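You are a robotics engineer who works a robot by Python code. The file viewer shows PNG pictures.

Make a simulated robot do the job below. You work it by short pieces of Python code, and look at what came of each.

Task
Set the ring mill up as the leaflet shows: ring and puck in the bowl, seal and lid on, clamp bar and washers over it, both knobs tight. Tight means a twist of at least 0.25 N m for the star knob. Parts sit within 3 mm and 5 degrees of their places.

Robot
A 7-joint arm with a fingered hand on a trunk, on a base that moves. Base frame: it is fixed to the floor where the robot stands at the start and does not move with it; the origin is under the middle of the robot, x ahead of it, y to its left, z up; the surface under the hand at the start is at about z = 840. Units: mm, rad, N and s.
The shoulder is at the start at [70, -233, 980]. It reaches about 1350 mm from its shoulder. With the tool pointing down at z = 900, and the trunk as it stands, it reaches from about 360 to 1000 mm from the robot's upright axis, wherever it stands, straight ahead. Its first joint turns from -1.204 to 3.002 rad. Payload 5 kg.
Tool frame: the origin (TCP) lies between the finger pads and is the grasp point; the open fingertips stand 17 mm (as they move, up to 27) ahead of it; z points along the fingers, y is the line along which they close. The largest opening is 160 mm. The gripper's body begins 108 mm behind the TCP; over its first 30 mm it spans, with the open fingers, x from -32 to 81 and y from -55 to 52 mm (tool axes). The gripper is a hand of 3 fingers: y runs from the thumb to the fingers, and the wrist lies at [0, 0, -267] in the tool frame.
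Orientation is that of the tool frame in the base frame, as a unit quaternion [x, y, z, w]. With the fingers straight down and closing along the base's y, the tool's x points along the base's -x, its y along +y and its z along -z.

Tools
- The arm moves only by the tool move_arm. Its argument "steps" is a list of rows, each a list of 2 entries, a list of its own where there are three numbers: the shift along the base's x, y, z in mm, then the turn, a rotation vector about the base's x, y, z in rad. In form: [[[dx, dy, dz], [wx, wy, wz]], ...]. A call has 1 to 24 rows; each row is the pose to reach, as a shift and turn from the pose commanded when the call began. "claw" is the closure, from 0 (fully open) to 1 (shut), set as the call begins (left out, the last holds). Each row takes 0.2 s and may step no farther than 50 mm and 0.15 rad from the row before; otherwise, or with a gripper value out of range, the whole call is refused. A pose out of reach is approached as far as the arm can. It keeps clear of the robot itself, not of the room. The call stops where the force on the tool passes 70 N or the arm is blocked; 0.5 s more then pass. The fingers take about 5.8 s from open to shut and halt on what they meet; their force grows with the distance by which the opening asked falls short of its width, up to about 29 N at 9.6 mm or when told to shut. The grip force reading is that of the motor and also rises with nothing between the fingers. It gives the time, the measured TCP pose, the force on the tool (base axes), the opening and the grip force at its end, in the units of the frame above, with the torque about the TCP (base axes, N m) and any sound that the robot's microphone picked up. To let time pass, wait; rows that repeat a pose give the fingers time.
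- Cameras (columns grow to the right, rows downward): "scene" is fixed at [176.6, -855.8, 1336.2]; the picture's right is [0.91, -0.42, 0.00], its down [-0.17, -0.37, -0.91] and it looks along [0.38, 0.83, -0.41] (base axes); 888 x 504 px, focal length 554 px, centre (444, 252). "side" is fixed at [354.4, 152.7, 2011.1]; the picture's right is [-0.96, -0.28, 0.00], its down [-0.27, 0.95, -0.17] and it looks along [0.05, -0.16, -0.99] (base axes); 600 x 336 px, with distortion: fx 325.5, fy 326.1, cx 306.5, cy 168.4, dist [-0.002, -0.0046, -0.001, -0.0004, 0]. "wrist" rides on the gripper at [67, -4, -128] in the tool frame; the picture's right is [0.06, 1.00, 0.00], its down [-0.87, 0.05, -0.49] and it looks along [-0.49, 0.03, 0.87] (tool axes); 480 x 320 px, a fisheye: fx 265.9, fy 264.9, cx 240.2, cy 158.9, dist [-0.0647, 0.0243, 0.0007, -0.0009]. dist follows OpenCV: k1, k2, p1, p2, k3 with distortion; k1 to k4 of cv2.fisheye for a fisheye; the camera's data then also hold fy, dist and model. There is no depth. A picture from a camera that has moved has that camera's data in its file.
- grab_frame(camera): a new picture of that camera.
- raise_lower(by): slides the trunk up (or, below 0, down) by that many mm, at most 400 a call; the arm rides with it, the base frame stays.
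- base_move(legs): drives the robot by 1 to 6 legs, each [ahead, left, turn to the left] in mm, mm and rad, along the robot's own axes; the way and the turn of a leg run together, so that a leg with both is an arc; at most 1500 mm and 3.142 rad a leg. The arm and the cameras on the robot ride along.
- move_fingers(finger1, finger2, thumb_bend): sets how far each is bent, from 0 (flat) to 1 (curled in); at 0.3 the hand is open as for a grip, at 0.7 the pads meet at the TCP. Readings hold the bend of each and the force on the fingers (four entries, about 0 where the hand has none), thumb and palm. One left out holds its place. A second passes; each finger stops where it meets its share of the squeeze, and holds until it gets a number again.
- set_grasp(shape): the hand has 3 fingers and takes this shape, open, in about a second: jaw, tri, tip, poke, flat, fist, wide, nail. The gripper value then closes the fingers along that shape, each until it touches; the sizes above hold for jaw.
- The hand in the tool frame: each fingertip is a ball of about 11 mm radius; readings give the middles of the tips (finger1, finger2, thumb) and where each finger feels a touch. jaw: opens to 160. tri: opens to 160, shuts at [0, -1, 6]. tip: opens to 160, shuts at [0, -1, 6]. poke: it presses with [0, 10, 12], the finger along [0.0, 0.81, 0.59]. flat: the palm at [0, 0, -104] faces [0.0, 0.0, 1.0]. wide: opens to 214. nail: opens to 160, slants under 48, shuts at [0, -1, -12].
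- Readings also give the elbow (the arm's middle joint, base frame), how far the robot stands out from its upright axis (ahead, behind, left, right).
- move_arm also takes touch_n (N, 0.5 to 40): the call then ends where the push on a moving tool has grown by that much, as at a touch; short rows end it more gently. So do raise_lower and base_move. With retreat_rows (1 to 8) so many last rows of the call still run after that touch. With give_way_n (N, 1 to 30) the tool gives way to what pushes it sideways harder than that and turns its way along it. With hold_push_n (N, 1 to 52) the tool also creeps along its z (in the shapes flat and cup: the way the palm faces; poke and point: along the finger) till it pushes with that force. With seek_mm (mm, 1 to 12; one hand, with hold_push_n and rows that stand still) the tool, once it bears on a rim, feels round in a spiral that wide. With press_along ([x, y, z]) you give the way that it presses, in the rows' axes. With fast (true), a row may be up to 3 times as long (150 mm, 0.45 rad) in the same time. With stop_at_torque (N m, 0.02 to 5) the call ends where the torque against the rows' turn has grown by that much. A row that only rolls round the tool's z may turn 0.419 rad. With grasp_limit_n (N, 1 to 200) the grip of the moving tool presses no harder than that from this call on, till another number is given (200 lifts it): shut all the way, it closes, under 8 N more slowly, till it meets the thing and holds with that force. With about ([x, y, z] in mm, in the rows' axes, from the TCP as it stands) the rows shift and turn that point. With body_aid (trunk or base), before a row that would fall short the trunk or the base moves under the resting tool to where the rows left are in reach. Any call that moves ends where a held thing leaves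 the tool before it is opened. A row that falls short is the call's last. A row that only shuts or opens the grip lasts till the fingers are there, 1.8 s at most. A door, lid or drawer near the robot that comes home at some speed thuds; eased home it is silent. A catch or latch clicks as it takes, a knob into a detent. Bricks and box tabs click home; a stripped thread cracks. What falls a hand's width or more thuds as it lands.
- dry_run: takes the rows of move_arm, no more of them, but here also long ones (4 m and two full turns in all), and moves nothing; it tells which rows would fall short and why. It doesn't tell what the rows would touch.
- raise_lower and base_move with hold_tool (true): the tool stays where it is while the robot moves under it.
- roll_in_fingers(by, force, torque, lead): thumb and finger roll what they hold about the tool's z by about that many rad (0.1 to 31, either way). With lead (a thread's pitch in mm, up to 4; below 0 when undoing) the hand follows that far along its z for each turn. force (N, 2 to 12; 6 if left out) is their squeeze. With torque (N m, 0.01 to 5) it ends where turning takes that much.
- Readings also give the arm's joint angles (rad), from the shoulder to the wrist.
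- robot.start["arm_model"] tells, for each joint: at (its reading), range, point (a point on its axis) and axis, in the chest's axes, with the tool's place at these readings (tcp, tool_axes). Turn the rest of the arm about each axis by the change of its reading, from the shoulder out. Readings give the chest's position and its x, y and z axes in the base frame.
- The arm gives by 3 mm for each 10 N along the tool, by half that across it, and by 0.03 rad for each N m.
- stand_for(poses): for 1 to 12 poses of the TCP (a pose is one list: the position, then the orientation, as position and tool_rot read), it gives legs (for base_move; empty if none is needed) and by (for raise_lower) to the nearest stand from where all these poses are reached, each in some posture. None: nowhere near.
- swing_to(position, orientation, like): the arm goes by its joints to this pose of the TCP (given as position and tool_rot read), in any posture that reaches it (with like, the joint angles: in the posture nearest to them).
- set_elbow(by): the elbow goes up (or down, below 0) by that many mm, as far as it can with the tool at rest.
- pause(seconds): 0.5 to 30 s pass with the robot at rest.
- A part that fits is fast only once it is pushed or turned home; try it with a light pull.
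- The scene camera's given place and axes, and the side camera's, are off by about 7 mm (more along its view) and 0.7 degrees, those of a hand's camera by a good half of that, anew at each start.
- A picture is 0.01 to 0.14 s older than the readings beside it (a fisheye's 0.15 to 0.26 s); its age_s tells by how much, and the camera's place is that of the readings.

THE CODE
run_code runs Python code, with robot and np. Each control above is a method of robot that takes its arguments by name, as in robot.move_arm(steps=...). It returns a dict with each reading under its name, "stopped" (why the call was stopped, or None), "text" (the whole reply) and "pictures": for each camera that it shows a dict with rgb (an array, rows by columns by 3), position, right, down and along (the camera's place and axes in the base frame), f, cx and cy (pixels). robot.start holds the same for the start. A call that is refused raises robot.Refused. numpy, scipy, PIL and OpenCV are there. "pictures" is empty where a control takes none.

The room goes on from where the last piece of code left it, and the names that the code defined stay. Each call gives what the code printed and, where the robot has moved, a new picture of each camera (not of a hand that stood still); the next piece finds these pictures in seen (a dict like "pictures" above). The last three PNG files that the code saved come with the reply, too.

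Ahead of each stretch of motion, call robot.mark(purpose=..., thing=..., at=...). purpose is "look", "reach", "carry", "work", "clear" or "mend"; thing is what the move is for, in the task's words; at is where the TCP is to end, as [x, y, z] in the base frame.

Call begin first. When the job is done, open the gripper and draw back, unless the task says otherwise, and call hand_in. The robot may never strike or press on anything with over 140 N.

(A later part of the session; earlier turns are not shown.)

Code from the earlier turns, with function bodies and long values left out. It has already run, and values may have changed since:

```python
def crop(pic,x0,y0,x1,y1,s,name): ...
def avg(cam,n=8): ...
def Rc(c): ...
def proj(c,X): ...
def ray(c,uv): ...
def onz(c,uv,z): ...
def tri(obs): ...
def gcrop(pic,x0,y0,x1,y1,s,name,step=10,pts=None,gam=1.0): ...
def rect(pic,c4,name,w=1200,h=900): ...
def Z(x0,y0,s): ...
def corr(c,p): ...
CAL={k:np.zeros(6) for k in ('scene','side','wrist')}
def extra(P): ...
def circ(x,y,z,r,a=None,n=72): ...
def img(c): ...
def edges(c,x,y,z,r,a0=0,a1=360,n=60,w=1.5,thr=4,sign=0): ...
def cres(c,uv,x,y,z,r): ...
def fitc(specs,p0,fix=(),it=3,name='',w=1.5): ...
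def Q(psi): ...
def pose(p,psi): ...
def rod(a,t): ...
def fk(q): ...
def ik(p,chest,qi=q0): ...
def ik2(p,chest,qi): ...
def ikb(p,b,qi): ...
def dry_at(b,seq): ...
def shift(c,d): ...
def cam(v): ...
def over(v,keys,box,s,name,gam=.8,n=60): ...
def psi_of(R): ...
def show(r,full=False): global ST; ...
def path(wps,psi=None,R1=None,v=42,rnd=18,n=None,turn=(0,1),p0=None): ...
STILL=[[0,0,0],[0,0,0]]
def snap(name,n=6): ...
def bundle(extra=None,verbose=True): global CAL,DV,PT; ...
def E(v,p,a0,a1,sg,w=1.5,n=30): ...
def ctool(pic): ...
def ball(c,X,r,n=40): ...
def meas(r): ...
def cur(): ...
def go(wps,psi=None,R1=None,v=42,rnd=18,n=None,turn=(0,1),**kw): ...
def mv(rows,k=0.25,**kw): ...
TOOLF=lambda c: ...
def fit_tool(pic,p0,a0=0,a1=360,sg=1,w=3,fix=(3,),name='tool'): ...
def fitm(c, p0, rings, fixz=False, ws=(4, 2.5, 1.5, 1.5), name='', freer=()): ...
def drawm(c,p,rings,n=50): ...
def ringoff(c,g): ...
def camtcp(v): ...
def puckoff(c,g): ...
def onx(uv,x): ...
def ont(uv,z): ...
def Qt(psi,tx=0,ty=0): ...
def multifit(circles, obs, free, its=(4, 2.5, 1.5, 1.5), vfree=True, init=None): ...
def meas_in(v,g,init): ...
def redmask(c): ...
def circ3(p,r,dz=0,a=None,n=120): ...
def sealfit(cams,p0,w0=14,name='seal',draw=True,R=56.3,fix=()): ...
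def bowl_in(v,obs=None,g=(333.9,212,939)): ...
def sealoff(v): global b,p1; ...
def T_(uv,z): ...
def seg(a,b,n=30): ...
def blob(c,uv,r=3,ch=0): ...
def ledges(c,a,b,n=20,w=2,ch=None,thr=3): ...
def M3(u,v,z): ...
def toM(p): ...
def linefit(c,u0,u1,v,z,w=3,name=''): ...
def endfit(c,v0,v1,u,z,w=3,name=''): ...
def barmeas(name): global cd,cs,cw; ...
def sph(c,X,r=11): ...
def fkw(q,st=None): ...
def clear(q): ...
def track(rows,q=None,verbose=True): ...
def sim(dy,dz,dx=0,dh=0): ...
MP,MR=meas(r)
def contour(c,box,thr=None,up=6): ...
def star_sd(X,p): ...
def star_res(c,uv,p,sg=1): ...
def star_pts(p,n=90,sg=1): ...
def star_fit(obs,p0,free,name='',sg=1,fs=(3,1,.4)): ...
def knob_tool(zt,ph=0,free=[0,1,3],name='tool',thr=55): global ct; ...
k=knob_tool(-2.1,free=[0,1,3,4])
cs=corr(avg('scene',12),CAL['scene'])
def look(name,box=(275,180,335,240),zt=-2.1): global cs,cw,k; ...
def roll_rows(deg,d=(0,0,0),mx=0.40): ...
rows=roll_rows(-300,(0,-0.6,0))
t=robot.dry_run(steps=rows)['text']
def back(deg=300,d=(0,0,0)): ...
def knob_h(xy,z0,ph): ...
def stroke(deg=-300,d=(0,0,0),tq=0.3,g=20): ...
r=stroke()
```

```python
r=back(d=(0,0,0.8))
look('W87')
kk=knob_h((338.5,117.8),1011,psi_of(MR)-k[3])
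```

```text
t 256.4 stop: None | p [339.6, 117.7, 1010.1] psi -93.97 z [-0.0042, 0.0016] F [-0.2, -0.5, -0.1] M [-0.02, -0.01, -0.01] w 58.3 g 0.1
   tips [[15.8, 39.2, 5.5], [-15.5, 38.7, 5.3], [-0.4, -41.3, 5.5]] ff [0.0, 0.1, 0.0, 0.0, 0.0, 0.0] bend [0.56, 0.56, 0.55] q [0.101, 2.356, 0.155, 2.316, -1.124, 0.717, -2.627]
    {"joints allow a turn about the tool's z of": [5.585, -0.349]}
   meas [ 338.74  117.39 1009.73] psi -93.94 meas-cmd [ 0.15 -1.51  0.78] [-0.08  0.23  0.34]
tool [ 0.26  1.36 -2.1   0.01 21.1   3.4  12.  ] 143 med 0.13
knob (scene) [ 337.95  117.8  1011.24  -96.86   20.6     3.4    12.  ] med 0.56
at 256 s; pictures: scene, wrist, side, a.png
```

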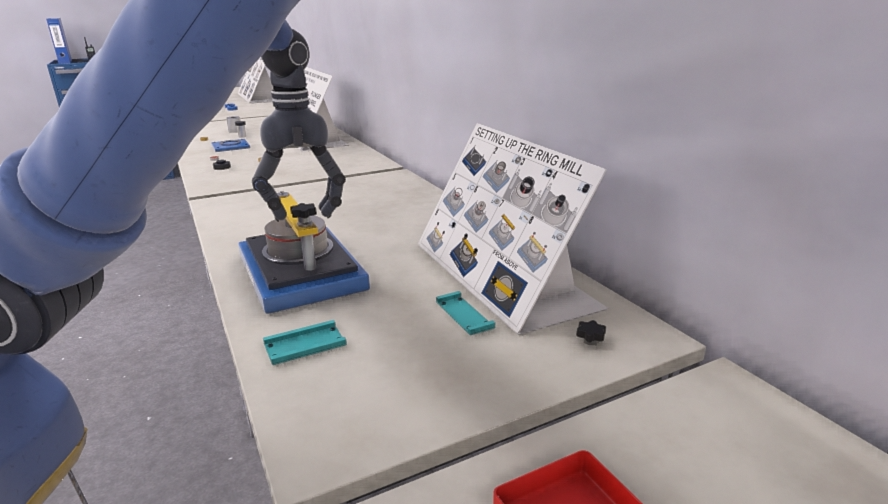

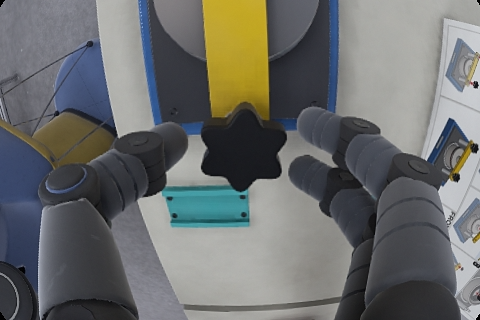

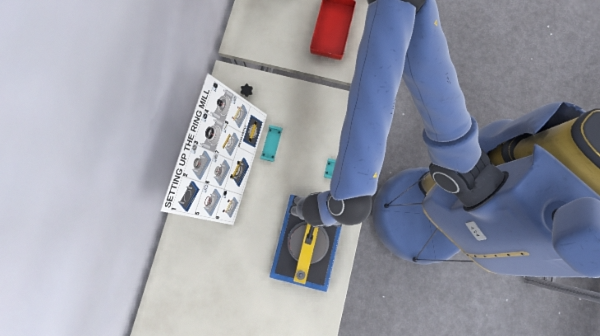

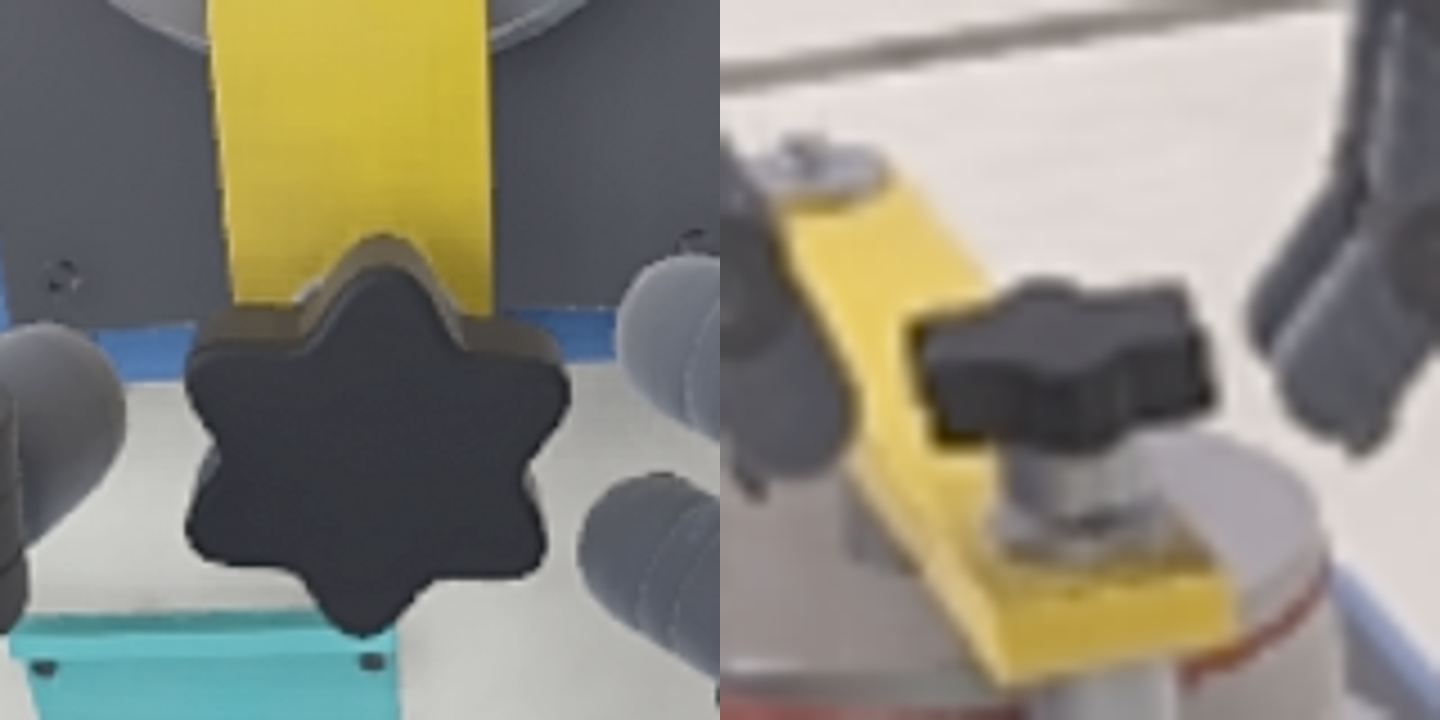

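```python
r=stroke(tq=0.18,g=12)
if not r['stopped']:
    r=back(d=(0,0,0.3))
look('W88')
if r['width']>50: kk=knob_h((338.5,117.8),1010,psi_of(MR)-k[3])
```

```text
t 258.1 stop: None | p [338.0, 117.8, 1009.2] psi -94.13 z [-0.0057, 0.0002] F [-0.5, -0.2, -0.1] M [-0.02, -0.04, 0.01] w 40.0 g 8.6
   tips [[14.9, 30.6, 6.7], [-15.3, 30.3, 5.6], [0.5, -30.9, 4.1]] ff [4.5, 4.3, 0.1, 0.0, 8.6, 0.0] bend [0.6, 0.6, 0.6] q [0.099, 2.358, 0.157, 2.318, -1.122, 0.716, -2.621]
    {'mean force': [0.26, 0.11, 0.05], 'touch': [[12.4, 23.2, 6.8], [-13.4, 23.6, 6.0], [0.2, -20.7, 3.9]], "joints allow a turn about the tool's z of": [5.585, -0.349]}
   meas [ 337.35  117.88 1009.3 ] psi -94.07 meas-cmd [-1.28 -0.64  0.17] [-0.13  0.18  0.12]
t 258.9 stop: None | p [338.0, 117.8, 1009.2] psi -94.13 z [-0.0056, 0.003] F [0.6, 0.3, 0.0] M [-0.03, -0.04, -0.01] w 39.4 g 11.6
   tips [[14.9, 30.6, 6.7], [-15.3, 30.3, 5.6], [0.5, -30.9, 4.1]] ff [4.9, 4.6, 0.0, 0.1, 9.2, 0.0] bend [0.6, 0.6, 0.61] q [0.099, 2.358, 0.157, 2.318, -1.122, 0.716, -2.621]
    {'mean force': [0.81, -0.13, 0.26], 'touch': [[11.0, 23.7, 6.4], [-12.6, 23.2, 6.4], [-0.6, -20.7, 4.5]], "joints allow a turn about the tool's z of": [5.585, -0.349]}
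   meas [ 337.36  117.87 1009.34] psi -94.07 meas-cmd [-0.94 -0.49  0.15] [0.   0.12 0.09]
t 263.8 stop: None | p [338.6, 118.0, 1007.6] psi -33.72 z [-0.0056, -0.0046] F [1.7, -1.0, 2.1] M [0.02, 0.0, 0.0] w 39.4 g 9.8
   tips [[15.0, 29.9, 5.8], [-14.7, 30.1, 5.5], [-0.2, -29.6, 5.2]] ff [5.4, 5.4, 0.1, 0.0, 10.4, 0.0] bend [0.6, 0.6, 0.6] q [0.047, 2.231, 0.3, 2.313, -1.302, 0.693, 2.592]
    {'touch': [[11.6, 22.3, 6.1], [-13.1, 22.6, 6.4], [0.1, -20.4, 4.3]], "joints allow a turn about the tool's z of": [0.349, -5.585]}
   meas [ 338.53  117.37 1007.77] psi -33.65 meas-cmd [ 0.45 -0.87 -1.45] [-0.18  0.05  0.49]
   TEXT: ['touch: [[11.6, 22.3, 6.1], [-13.1, 22.6, 6.4], [0.1, -20.4, 4.3]]', "joints allow a turn about the tool's z of: [0.349, -5.585]"]
t 268.4 stop: None | p [338.1, 118.4, 1007.8] psi -93.56 z [-0.0014, 0.0015] F [-0.1, -1.4, -0.5] M [0.03, 0.01, 0.0] w 58.7 g 0.1
   tips [[15.0, 40.1, 5.2], [-14.7, 39.7, 6.0], [-0.1, -41.1, 5.0]] ff [0.0, 0.1, 0.1, 0.0, 0.0, 0.1] bend [0.56, 0.56, 0.55] q [0.099, 2.36, 0.155, 2.321, -1.121, 0.714, -2.628]
    {"joints allow a turn about the tool's z of": [5.585, -0.349]}
   meas [ 337.84  117.47 1007.6 ] psi -93.57 meas-cmd [-0.43 -0.05  0.16] [ 0.03 -0.3   0.08]
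tool [-0.06  1.4  -2.1  -1.34 21.16  3.4  12.  ] 142 med 0.13
knob (scene) [ 337.95  117.8  1010.15  -96.09   20.6     3.4    12.  ] med 0.58
at 268 s; pictures: scene, wrist, side, a.png
```

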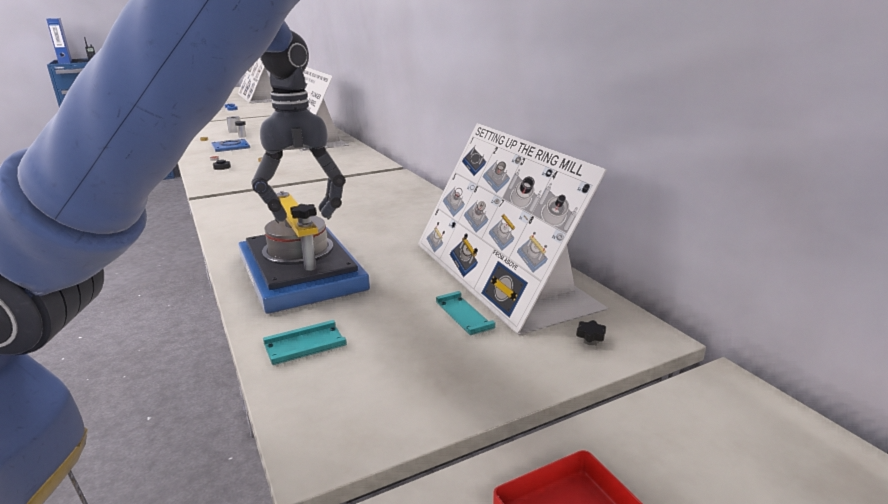

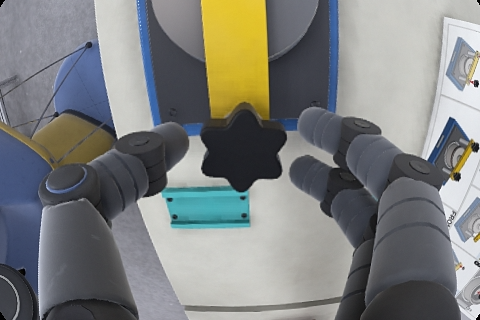

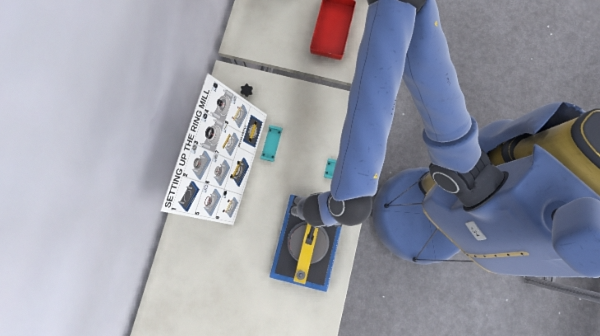

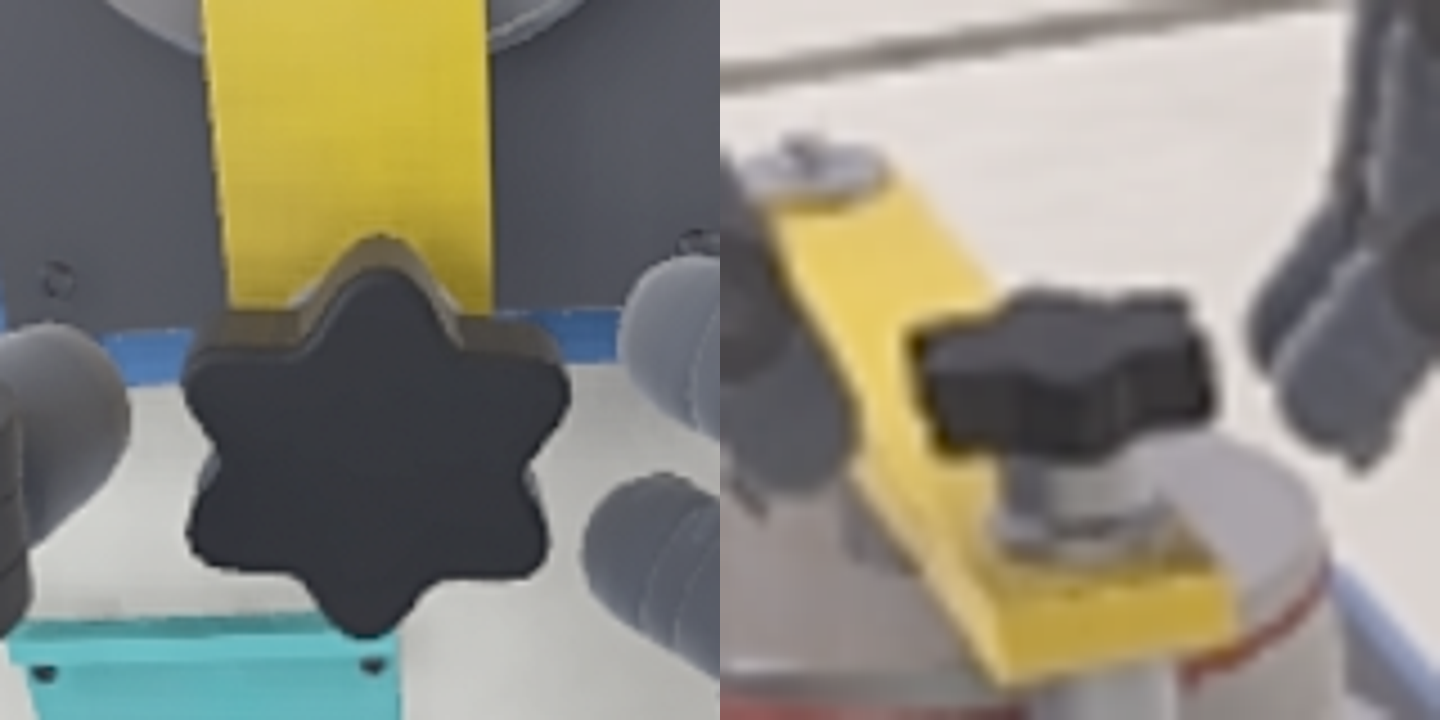

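```python
def stroke(deg=-300,d=(0,0,0),tq=0.3,g=20,mx=0.4):
    r=mv([[list(map(float,d)),[0,0,0]]],claw=1,grasp_limit_n=g)
    if r['grasp_force']<.5*min(g,28): r=mv([STILL]*2)
    assert r['grasp_force']>.5*min(g,28) and r['width']>34
    return mv(roll_rows(deg,mx=mx),hold_push_n=2,stop_at_torque=tq)
r=stroke(tq=0.16,g=18,mx=0.24)
print(r['text'])
look('W89')
```

```text
t 270.0 stop: None | p [338.1, 117.6, 1007.5] psi -93.81 z [-0.0014, 0.0015] F [-1.1, -0.3, 0.1] M [0.01, -0.01, -0.02] w 40.2 g 18.1
   tips [[15.0, 30.6, 5.6], [-14.5, 30.8, 6.5], [-0.3, -29.0, 4.2]] ff [7.3, 7.3, 0.1, 0.0, 15.9, 0.0] bend [0.6, 0.6, 0.61] q [0.098, 2.36, 0.155, 2.321, -1.119, 0.712, -2.625]
    {'mean force': [-0.44, -0.04, 0.1], 'touch': [[11.8, 23.2, 6.6], [-12.6, 23.1, 6.0], [0.3, -19.8, 4.4]], "joints allow a turn about the tool's z of": [5.585, -0.349]}
   meas [ 337.38  117.78 1007.76] psi -93.84 meas-cmd [-0.78  0.27  0.27] [-0.07 -0.19 -0.21]
t 275.2 stop: None | p [337.8, 117.3, 1007.1] psi -34.08 z [-0.0018, -0.0057] F [2.7, -5.5, 2.9] M [-0.05, -0.01, 0.01] w 38.4 g 18.1
   tips [[15.2, 30.2, 6.1], [-14.9, 31.1, 5.9], [-0.1, -29.3, 4.7]] ff [7.4, 7.9, 0.0, 0.1, 18.6, 0.0] bend [0.61, 0.61, 0.61] q [0.042, 2.234, 0.3, 2.313, -1.299, 0.693, 2.599]
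    {'touch': [[12.5, 21.9, 6.6], [-12.3, 21.8, 5.6], [0.5, -20.6, 4.4]], "joints allow a turn about the tool's z of": [0.349, -5.585]}
   meas [ 338.23  117.36 1006.29] psi -34.08 meas-cmd [ 0.26 -0.21 -1.26] [-0.2  -0.06 -0.4 ]
   TEXT: ['touch: [[12.5, 21.9, 6.6], [-12.3, 21.8, 5.6], [0.5, -20.6, 4.4]]', "joints allow a turn about the tool's z of: [0.349, -5.585]"]
t: 275.2
position: [337.8, 117.3, 1007.1]
tool_rot: [0.293, 0.956, -0.003, 0.0]
contact_force: [2.7, -5.5, 2.9]
moment: [-0.05, -0.01, 0.01]
width: 38.4
grasp_force: 18.1
shape: jaw
bend: [0.61, 0.61, 0.61]
finger forces: [7.4, 7.9, 0.0, 0.1, 18.6, 0.0]
fingertips: [[15.2, 30.2, 6.1], [-14.9, 31.1, 5.9], [-0.1, -29.3, 4.7]]
touch: [[12.5, 21.9, 6.6], [-12.3, 21.8, 5.6], [0.5, -20.6, 4.4]]
joint angles: [0.042, 2.234, 0.3, 2.313, -1.299, 0.693, 2.599]
elbow: [355.9, -317.2, 1415.3]
joints allow a turn about the tool's z of: [0.349, -5.585]
trunk travel left (down, up): [-451.0, 489.0]
robot x, y, heading: [-274.8, -79.5, 1.078]
stands out: [545.0, 280.0, 280.0, 777.0]
chest position: [-269.4, -79.9, 1059.6]
chest axes: [[0.4742, 0.8804, -0.0015], [-0.8804, 0.4742, 0.0053], [0.0053, -0.0012, 1.0]]
tool [ 0.01  1.27 -2.1  -0.91 21.35  3.4  12.  ] 131 med 0.17
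at 275 s; pictures: scene, wrist, side, a.png
```

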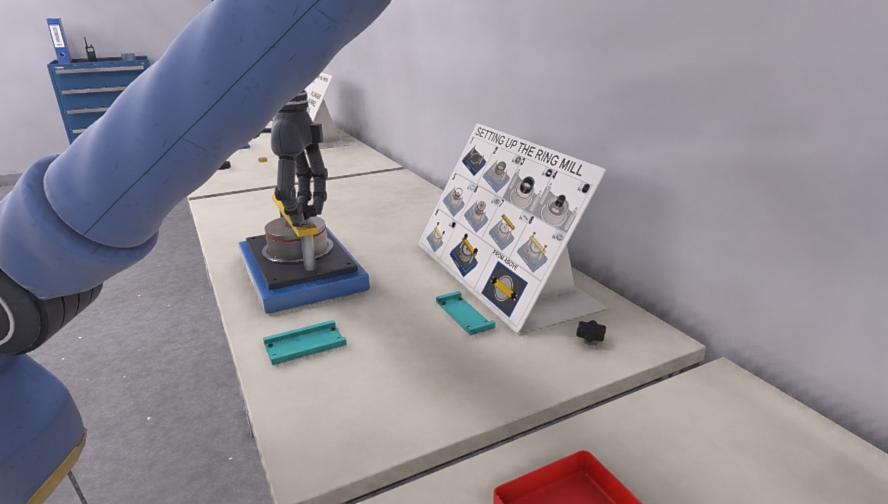

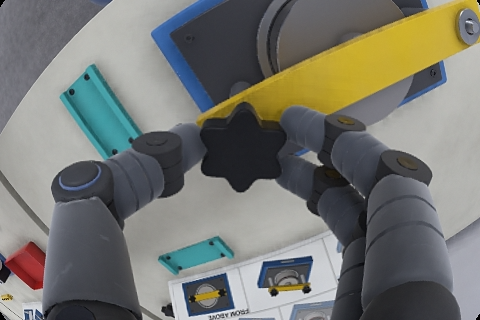

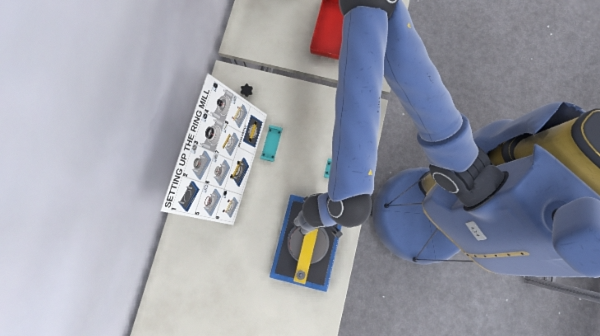

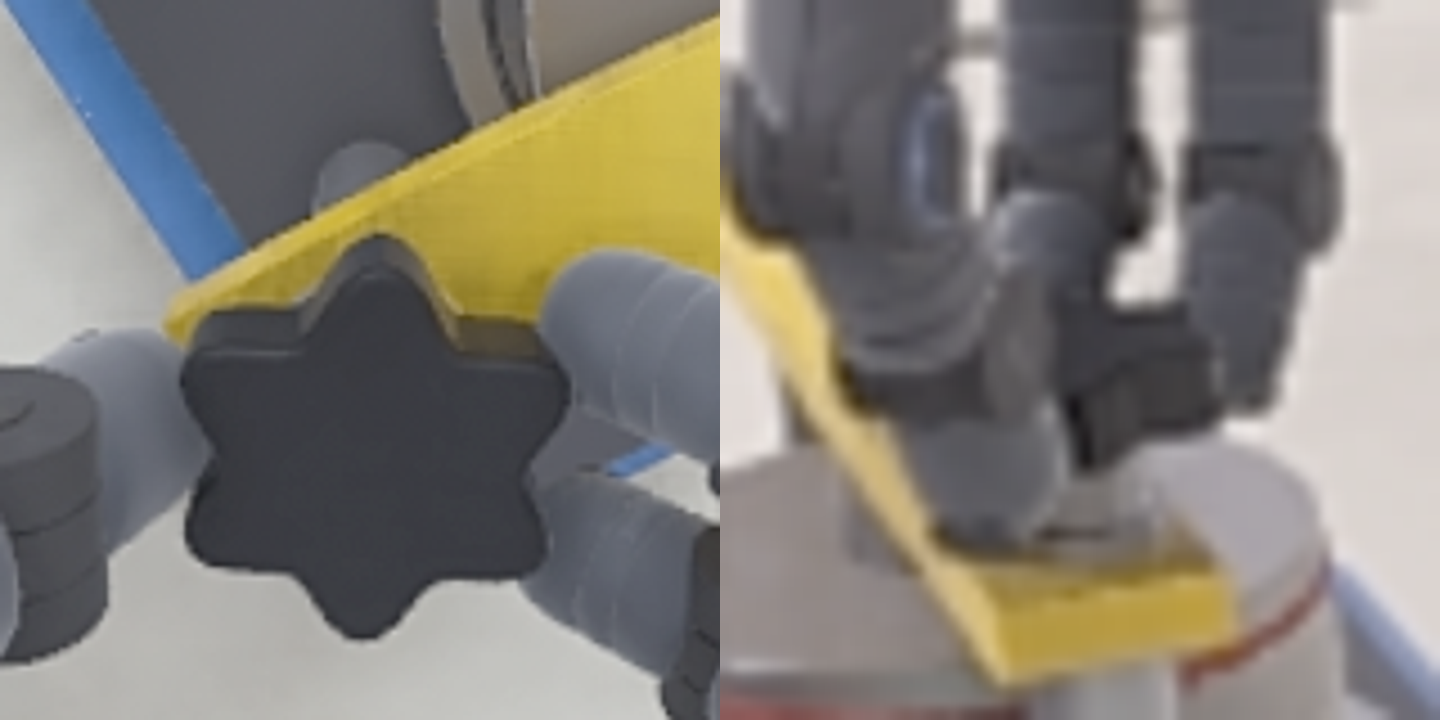

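```python
r=back(d=(0.3,-0.3,0.3))
look('W90'); kk=knob_h((338.5,117.8),1009,psi_of(MR)-k[3])
gcrop(cs,285,195,325,235,18,'b.png',step=0,gam=.7)
r=stroke(tq=0.16,g=18,mx=0.24)
print(r['text'])
look('W91')
```

```text
t 280.6 stop: None | p [339.3, 118.4, 1005.7] psi -93.89 z [-0.0041, 0.0044] F [0.3, -0.4, -1.0] M [-0.01, -0.01, -0.03] w 57.8 g 0.0
   tips [[15.2, 39.2, 5.4], [-14.6, 39.0, 5.9], [0.1, -41.2, 5.5]] ff [0.0, 0.1, 0.0, 0.1, 0.1, 0.0] bend [0.56, 0.56, 0.55] q [0.098, 2.36, 0.148, 2.321, -1.11, 0.709, -2.621]
    {"joints allow a turn about the tool's z of": [5.585, -0.349]}
   meas [ 338.69  118.34 1005.75] psi -93.87 meas-cmd [0.57 0.45 0.03] [ 0.28 -0.14  0.21]
tool [-0.09  0.65 -2.1  -0.55 21.24  3.4  12.  ] 144 med 0.13
knob (scene) [ 338.05  117.8  1008.77  -96.13   20.6     3.4    12.  ] med 0.52
t 282.1 stop: None | p [339.1, 118.4, 1005.2] psi -94.13 z [-0.0027, 0.0029] F [0.0, 1.2, 0.3] M [0.0, -0.05, 0.0] w 39.1 g 17.9
   tips [[15.3, 29.2, 6.1], [-15.1, 29.3, 6.6], [0.3, -29.2, 4.2]] ff [7.0, 8.0, 0.1, 0.1, 15.3, 0.0] bend [0.61, 0.6, 0.6] q [0.096, 2.36, 0.148, 2.321, -1.11, 0.707, -2.618]
    {'mean force': [0.17, -0.05, 0.09], 'touch': [[12.0, 21.9, 7.1], [-13.4, 22.2, 5.7], [0.2, -20.1, 3.7]], "joints allow a turn about the tool's z of": [5.585, -0.349]}
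   meas [ 338.62  118.2  1004.97] psi -94.10 meas-cmd [ 0.35  0.2  -0.76] [ 0.15 -0.21 -0.07]
t 287.8 stop: stopped in row 24: the torque grew by the amount asked; the commanded pose is now the measured one | p [338.0, 118.0, 1004.2] psi -33.13 z [-0.005, -0.0027] F [-1.5, 0.4, 2.1] M [-0.04, -0.02, 0.12] w 39.5 g 18.1
   tips [[14.5, 28.8, 5.4], [-15.1, 29.3, 6.6], [0.3, -29.2, 4.2]] ff [8.7, 8.3, 0.0, 0.1, 17.3, 0.1] bend [0.61, 0.61, 0.6] q [0.045, 2.229, 0.293, 2.316, -1.293, 0.688, 2.587]
    {'touch': [[12.3, 22.2, 5.6], [-13.9, 22.4, 5.3], [0.5, -20.9, 4.0]], "joints allow a turn about the tool's z of": [0.349, -5.585], 'stopped in row 24': 'the torque grew by the amount asked; the commanded pose is now the measured one'}
   meas [ 338.35  117.39 1004.49] psi -33.19 meas-cmd [-0.   -0.67 -1.05] [0.11 0.1  0.86]
   TEXT: ['touch: [[12.3, 22.2, 5.6], [-13.9, 22.4, 5.3], [0.5, -20.9, 4.0]]', "joints allow a turn about the tool's z of: [0.349, -5.585]", 'stopped in row 24: the torque grew by the amount asked; the commanded pose is now the measured one']
t: 287.8
position: [338.0, 118.0, 1004.2]
tool_rot: [0.285, 0.958, -0.002, -0.002]
contact_force: [-1.5, 0.4, 2.1]
moment: [-0.04, -0.02, 0.12]
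width: 39.5
grasp_force: 18.1
shape: jaw
bend: [0.61, 0.61, 0.6]
finger forces: [8.7, 8.3, 0.0, 0.1, 17.3, 0.1]
fingertips: [[14.5, 28.8, 5.4], [-15.1, 29.3, 6.6], [0.3, -29.2, 4.2]]
touch: [[12.3, 22.2, 5.6], [-13.9, 22.4, 5.3], [0.5, -20.9, 4.0]]
joint angles: [0.045, 2.229, 0.293, 2.316, -1.293, 0.688, 2.587]
elbow: [357.3, -318.7, 1412.4]
joints allow a turn about the tool's z of: [0.349, -5.585]
trunk travel left (down, up): [-451.0, 489.0]
robot x, y, heading: [-274.8, -79.5, 1.078]
stands out: [545.0, 280.0, 280.0, 779.0]
chest position: [-270.1, -80.4, 1060.0]
chest axes: [[0.4741, 0.8805, -0.0018], [-0.8805, 0.4741, 0.0048], [0.0051, -0.0007, 1.0]]
stopped in row 24: the torque grew by the amount asked; the commanded pose is now the measured one
tool [-1.13  1.02 -2.1  -1.   21.58  3.4  12.  ] 137 med 0.14
at 288 s; pictures: scene, wrist, side, b.png, a.png
```

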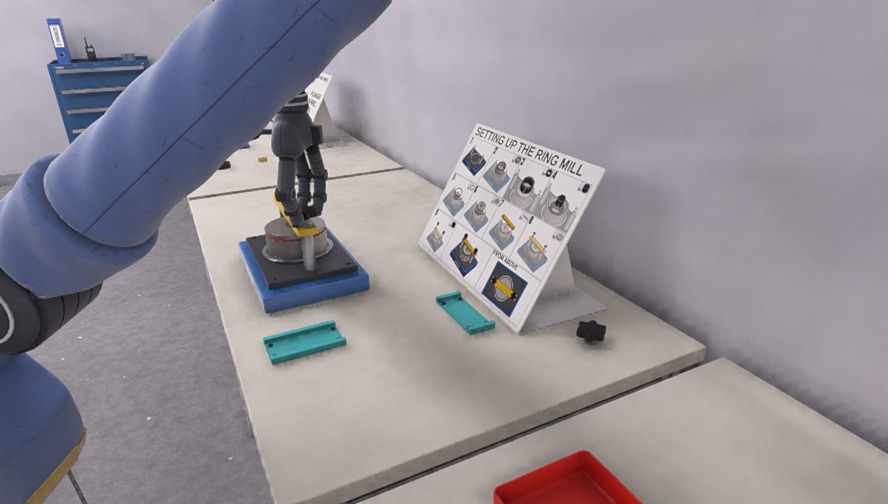

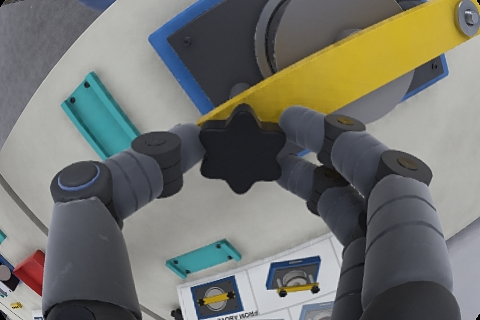

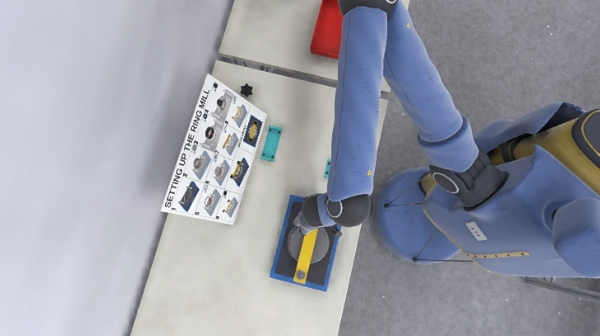

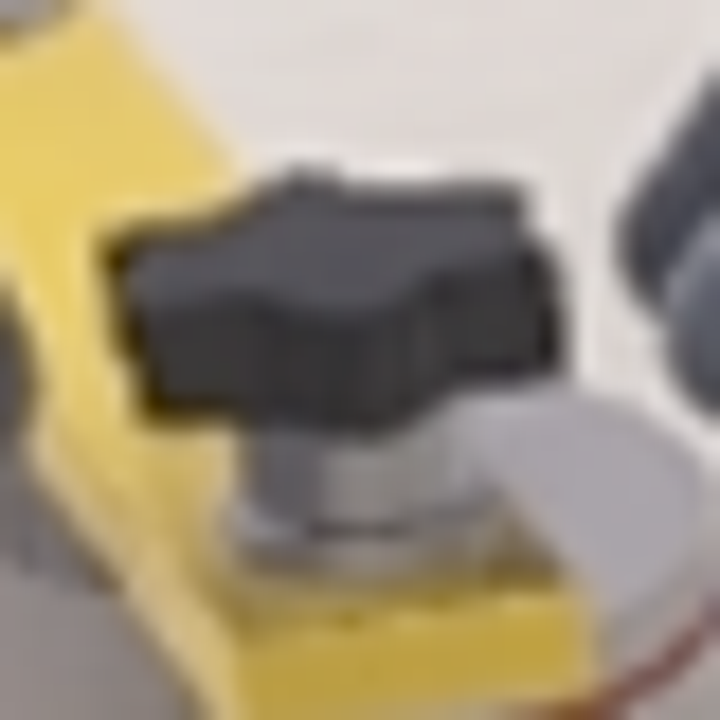

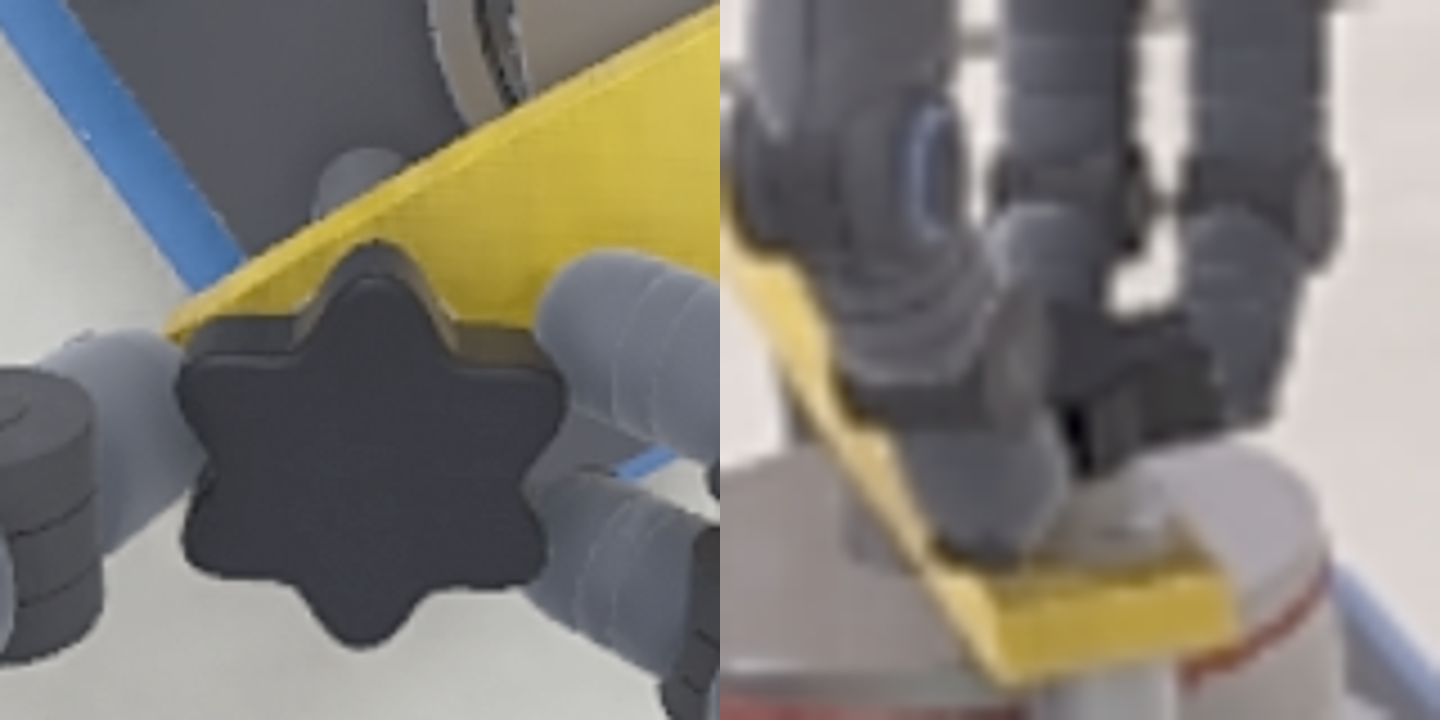

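```python
rows=[STILL]+[[[0,0,0],[0,0,-0.03*i]] for i in range(1,12)]
r=mv(rows,claw=1,grasp_limit_n=200,stop_at_torque=0.3)
print(r['text'])
look('W92')
```

```text
t 292.7 stop: stopped in row 11: the torque grew by the amount asked; the commanded pose is now the measured one | p [337.8, 117.9, 1004.1] psi -47.39 z [-0.0045, -0.0002] F [-0.6, -0.3, 0.4] M [0.08, -0.04, 0.25] w 39.3 g 29.0
   tips [[15.1, 29.5, 6.1], [-15.1, 29.3, 6.6], [0.3, -29.2, 4.2]] ff [14.0, 13.6, 0.0, 0.0, 27.0, 0.1] bend [0.61, 0.61, 0.6] q [0.066, 2.267, 0.244, 2.321, -1.236, 0.691, 2.841]
    {'touch': [[12.3, 22.1, 6.2], [-12.6, 22.6, 5.4], [-0.6, -20.8, 4.5]], "joints allow a turn about the tool's z of": [0.175, -5.76], 'stopped in row 11': 'the torque grew by the amount asked; the commanded pose is now the measured one'}
   meas [ 337.81  117.62 1003.51] psi -47.39 meas-cmd [-0.77  0.3  -0.34] [0.02 0.01 4.7 ]
   TEXT: ['touch: [[12.3, 22.1, 6.2], [-12.6, 22.6, 5.4], [-0.6, -20.8, 4.5]]', "joints allow a turn about the tool's z of: [0.175, -5.76]", 'stopped in row 11: the torque grew by the amount asked; the commanded pose is now the measured one']
t: 292.7
position: [337.8, 117.9, 1004.1]
tool_rot: [0.402, 0.916, -0.001, -0.002]
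contact_force: [-0.6, -0.3, 0.4]
moment: [0.08, -0.04, 0.25]
width: 39.3
grasp_force: 29.0
shape: jaw
bend: [0.61, 0.61, 0.6]
finger forces: [14.0, 13.6, 0.0, 0.0, 27.0, 0.1]
fingertips: [[15.1, 29.5, 6.1], [-15.1, 29.3, 6.6], [0.3, -29.2, 4.2]]
touch: [[12.3, 22.1, 6.2], [-12.6, 22.6, 5.4], [-0.6, -20.8, 4.5]]
joint angles: [0.066, 2.267, 0.244, 2.321, -1.236, 0.691, 2.841]
elbow: [340.2, -319.4, 1430.5]
joints allow a turn about the tool's z of: [0.175, -5.76]
trunk travel left (down, up): [-452.0, 488.0]
robot x, y, heading: [-274.8, -79.5, 1.078]
stands out: [547.0, 280.0, 280.0, 767.0]
chest position: [-270.1, -80.1, 1059.3]
chest axes: [[0.4741, 0.8805, -0.0019], [-0.8804, 0.4741, 0.0051], [0.0054, -0.0007, 1.0]]
stopped in row 11: the torque grew by the amount asked; the commanded pose is now the measured one
tool [-1.23  1.41 -2.1  -1.38 21.59  3.4  12.  ] 137 med 0.16
at 293 s; pictures: scene, wrist, side, a.png
```

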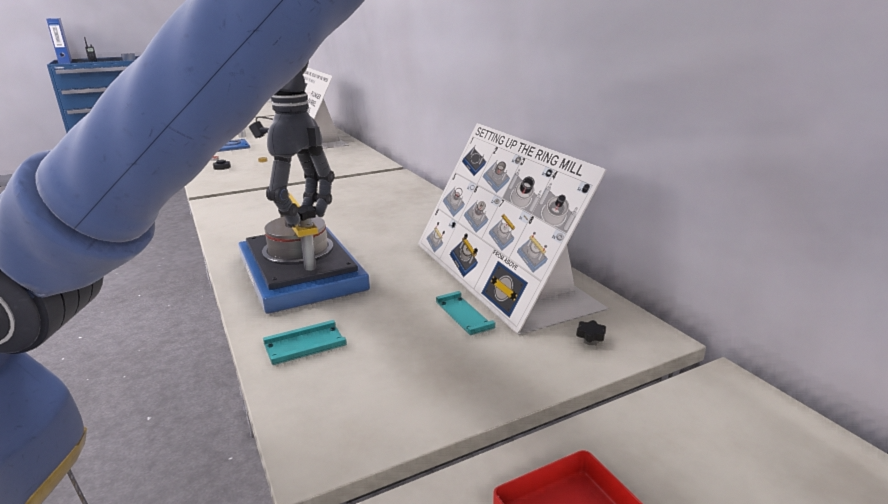

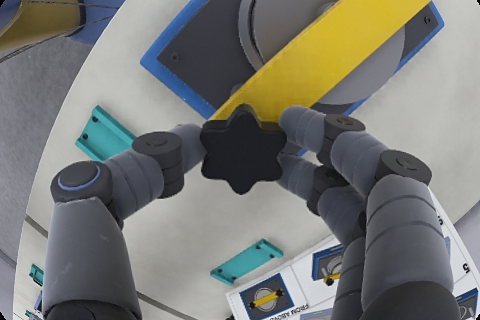

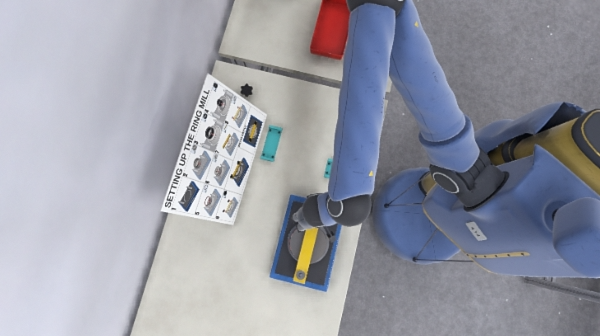

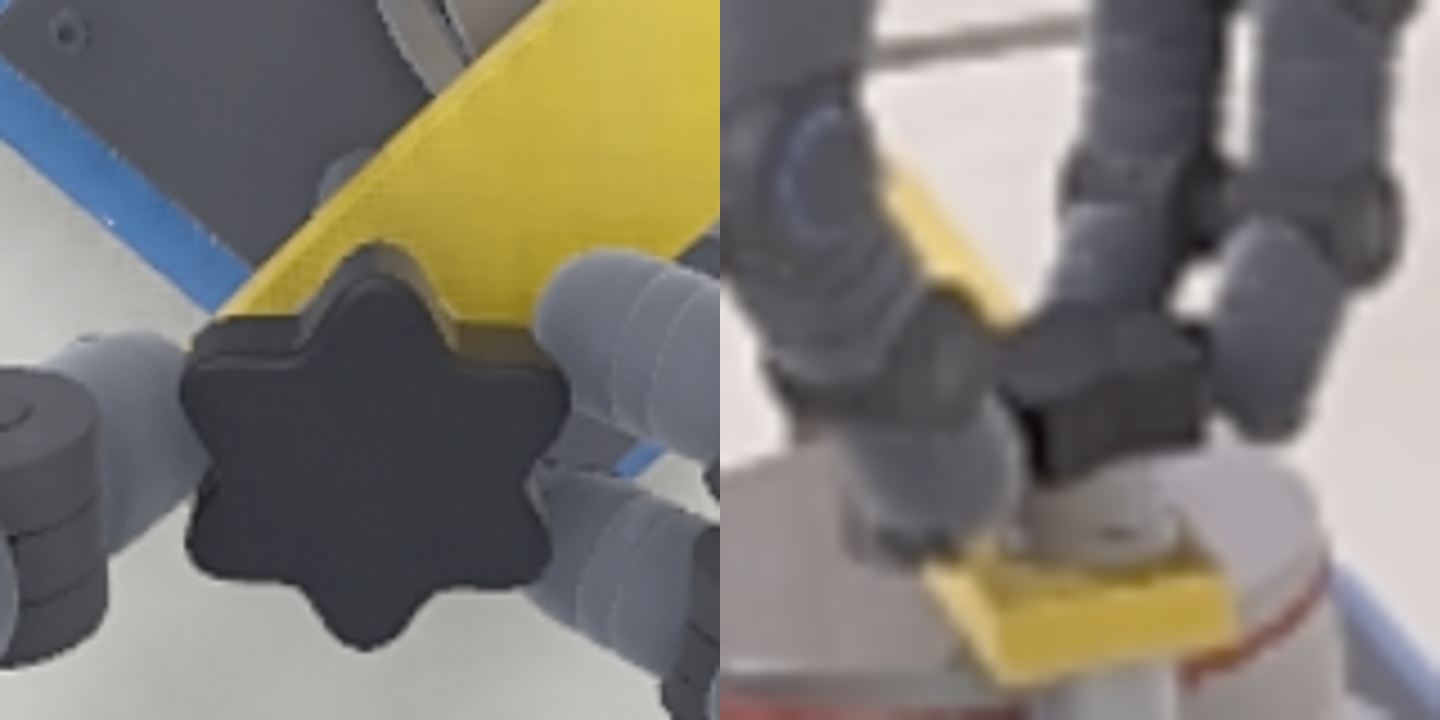

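```python
rows=[[[0,0,0],[0,0,-a]] for a in (0.02,0.04,0.06)]
r=mv(rows,stop_at_torque=0.3)
print(r['text'].split('\n')[-3:])
look('W93')
```

```text
t 293.6 stop: None | p [337.7, 117.9, 1004.0] psi -50.41 z [-0.0028, 0.0035] F [1.8, 1.3, 1.8] M [0.06, -0.07, 0.45] w 39.3 g 28.8
   tips [[15.1, 29.5, 6.1], [-15.1, 29.3, 6.6], [-0.5, -29.3, 4.0]] ff [14.7, 13.9, 0.1, 0.0, 26.8, 0.0] bend [0.61, 0.6, 0.6] q [0.066, 2.265, 0.246, 2.323, -1.236, 0.688, 2.896]
    {'touch': [[12.3, 21.8, 5.4], [-11.9, 23.1, 5.8], [0.3, -20.5, 4.2]], "joints allow a turn about the tool's z of": [0.0, -5.934]}
   meas [ 337.93  117.2  1004.19] psi -50.39 meas-cmd [ 0.03 -0.47  0.8 ] [ 0.2  -0.19  0.44]
['stands out: [547.0, 280.0, 280.0, 767.0]', 'chest position: [-270.0, -80.2, 1059.4]', 'chest axes: [[0.4742, 0.8804, -0.0018], [-0.8804, 0.4742, 0.0051], [0.0054, -0.0008, 1.0]]']
tool [-1.31  1.48 -2.1  -2.94 21.63  3.4  12.  ] 137 med 0.17
at 294 s; pictures: scene, wrist, side, a.png
```

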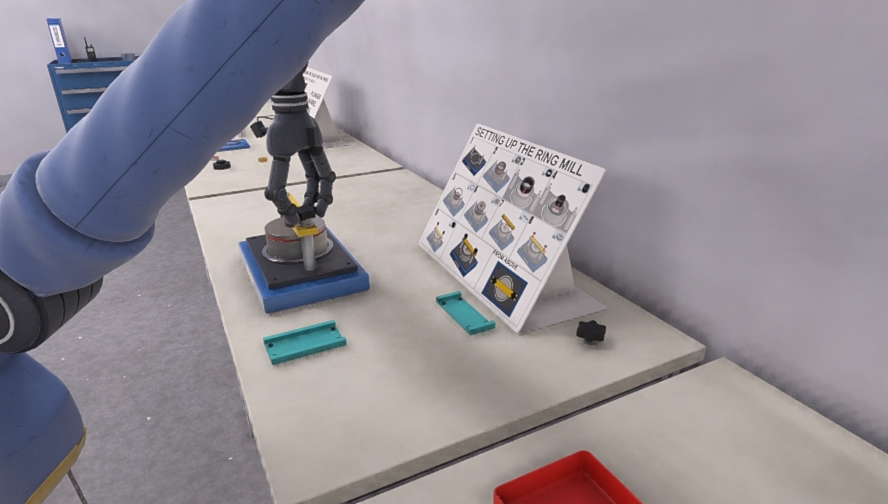

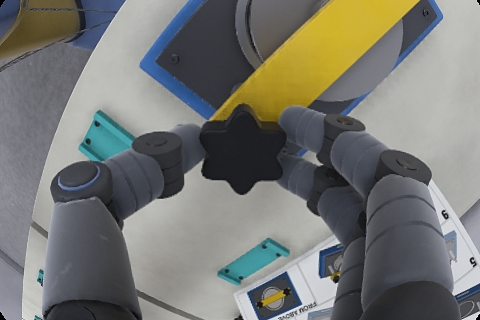

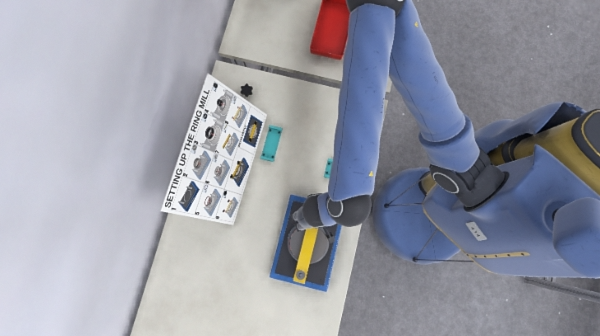

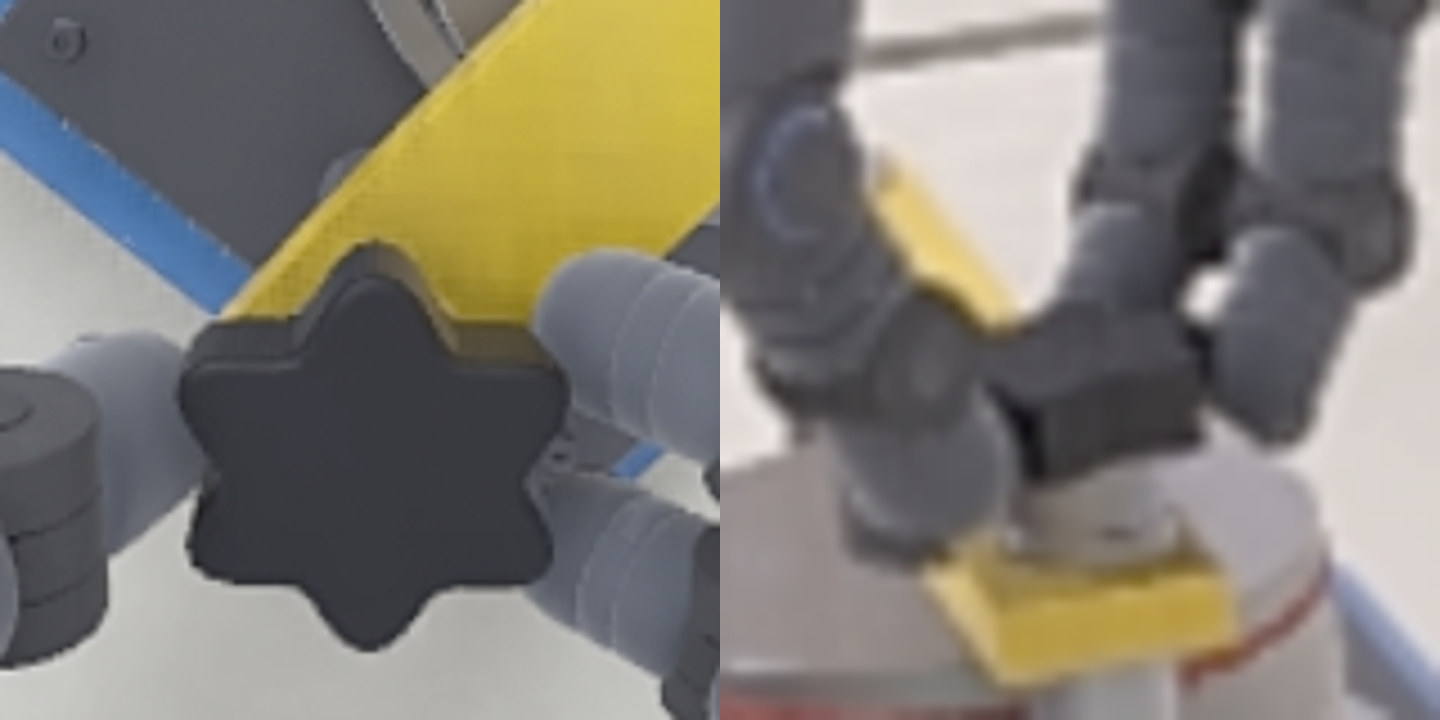

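```python
robot.mark(purpose='clear',thing='star knob',at=[342,112,1045])
CP=MP.copy(); CR=MR
r=mv([STILL,[[0,0,6],[0,0,0.03]],[[0,0,22],[0,0,0.14]],[[4,-5,42],[0,0,0.27]]],claw=1-62/160)
robot.mark(purpose='reach',thing='star knob',at=[710,-252,865])
rows=path([[360,85,1060],[560,-240,1000],[705,-275,935],[710,-256,895]],psi=104,v=45,turn=(0,0.85))
print(len(rows)); track(rows[-9:]); t=robot.dry_run(steps=rows)['text']; print(t)
cs=corr(avg('scene',12),CAL['scene']); gcrop(cs,265,175,335,245,12,'a.png',step=0,gam=.7)
```

```text
t 295.7 stop: None | p [343.0, 112.6, 1045.2] psi -35.53 z [-0.0107, -0.0008] F [0.2, 0.3, 0.4] M [0.0, 0.01, 0.0] w 62.1 g 0.2
   tips [[15.3, 41.0, 6.0], [-14.5, 41.3, 6.3], [0.6, -41.7, 3.0]] ff [0.0, 0.0, 0.0, 0.1, 0.0, 0.1] bend [0.55, 0.55, 0.54] q [0.113, 2.309, 0.237, 2.271, -1.269, 0.773, 2.569]
    {"joints allow a turn about the tool's z of": [0.349, -5.585]}
   meas [ 342.46  112.11 1044.94] psi -35.56 meas-cmd [ 0.53 -0.09 -1.25] [-0.19  0.47 -0.65]
23
[ 560. -234.  999.] [ 0.47  2.53 -0.83  1.98 -1.09  0.69 -0.27] [ 185. -449. 1466.] {'fore': 342, 'w1': 259, 'w2': 228, 'palm': 179, 'cam': 208, 'kn+': 208, 'kn-': 103}
[ 585. -246.  989.] [ 0.49  2.47 -0.84  1.91 -1.15  0.67 -0.46] [ 209. -459. 1444.] {'fore': 316, 'w1': 236, 'w2': 205, 'palm': 157, 'cam': 186, 'kn+': 187, 'kn-': 84}
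[ 612. -252.  977.] [ 0.47  2.43 -0.85  1.85 -1.16  0.65 -0.64] [ 231. -457. 1432.] {'fore': 289, 'w1': 211, 'w2': 180, 'palm': 134, 'cam': 162, 'kn+': 166, 'kn-': 67}
[ 638. -259.  965.] [ 0.44  2.39 -0.86  1.79 -1.15  0.65 -0.8 ] [ 250. -448. 1424.] {'fore': 263, 'w1': 188, 'w2': 156, 'palm': 113, 'cam': 141, 'kn+': 148, 'kn-': 59}
[ 665. -265.  953.] [ 0.41  2.36 -0.87  1.73 -1.13  0.65 -0.93] [ 270. -439. 1416.] {'fore': 238, 'w1': 167, 'w2': 135, 'palm': 97, 'cam': 126, 'kn+': 131, 'kn-': 62}
[ 690. -271.  940.] [ 0.37  2.32 -0.87  1.67 -1.12  0.65 -0.96] [ 290. -430. 1406.] {'fore': 213, 'w1': 147, 'w2': 116, 'palm': 87, 'cam': 118, 'kn+': 115, 'kn-': 71}
[ 706. -266.  916.] [ 0.35  2.28 -0.87  1.64 -1.1   0.63 -0.95] [ 309. -425. 1391.] {'fore': 185, 'w1': 121, 'w2': 95, 'palm': 77, 'cam': 107, 'kn+': 98, 'kn-': 73}
[ 709. -258.  900.] [ 0.35  2.26 -0.87  1.64 -1.09  0.61 -0.93] [ 318. -424. 1383.] {'fore': 170, 'w1': 106, 'w2': 83, 'palm': 70, 'cam': 99, 'kn+': 87, 'kn-': 72}
[ 710. -256.  895.] [ 0.35  2.26 -0.87  1.64 -1.09  0.6  -0.93] [ 321. -423. 1381.] {'fore': 165, 'w1': 100, 'w2': 80, 'palm': 67, 'cam': 96, 'kn+': 83, 'kn-': 72}
every row is in reach
fingertips at the last pose, as now bent (base frame): [[673.0, -280.0, 888.0], [666.0, -250.0, 888.0], [750.0, -246.0, 891.0]]
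at 296 s; pictures: scene, wrist, side, a.png
```

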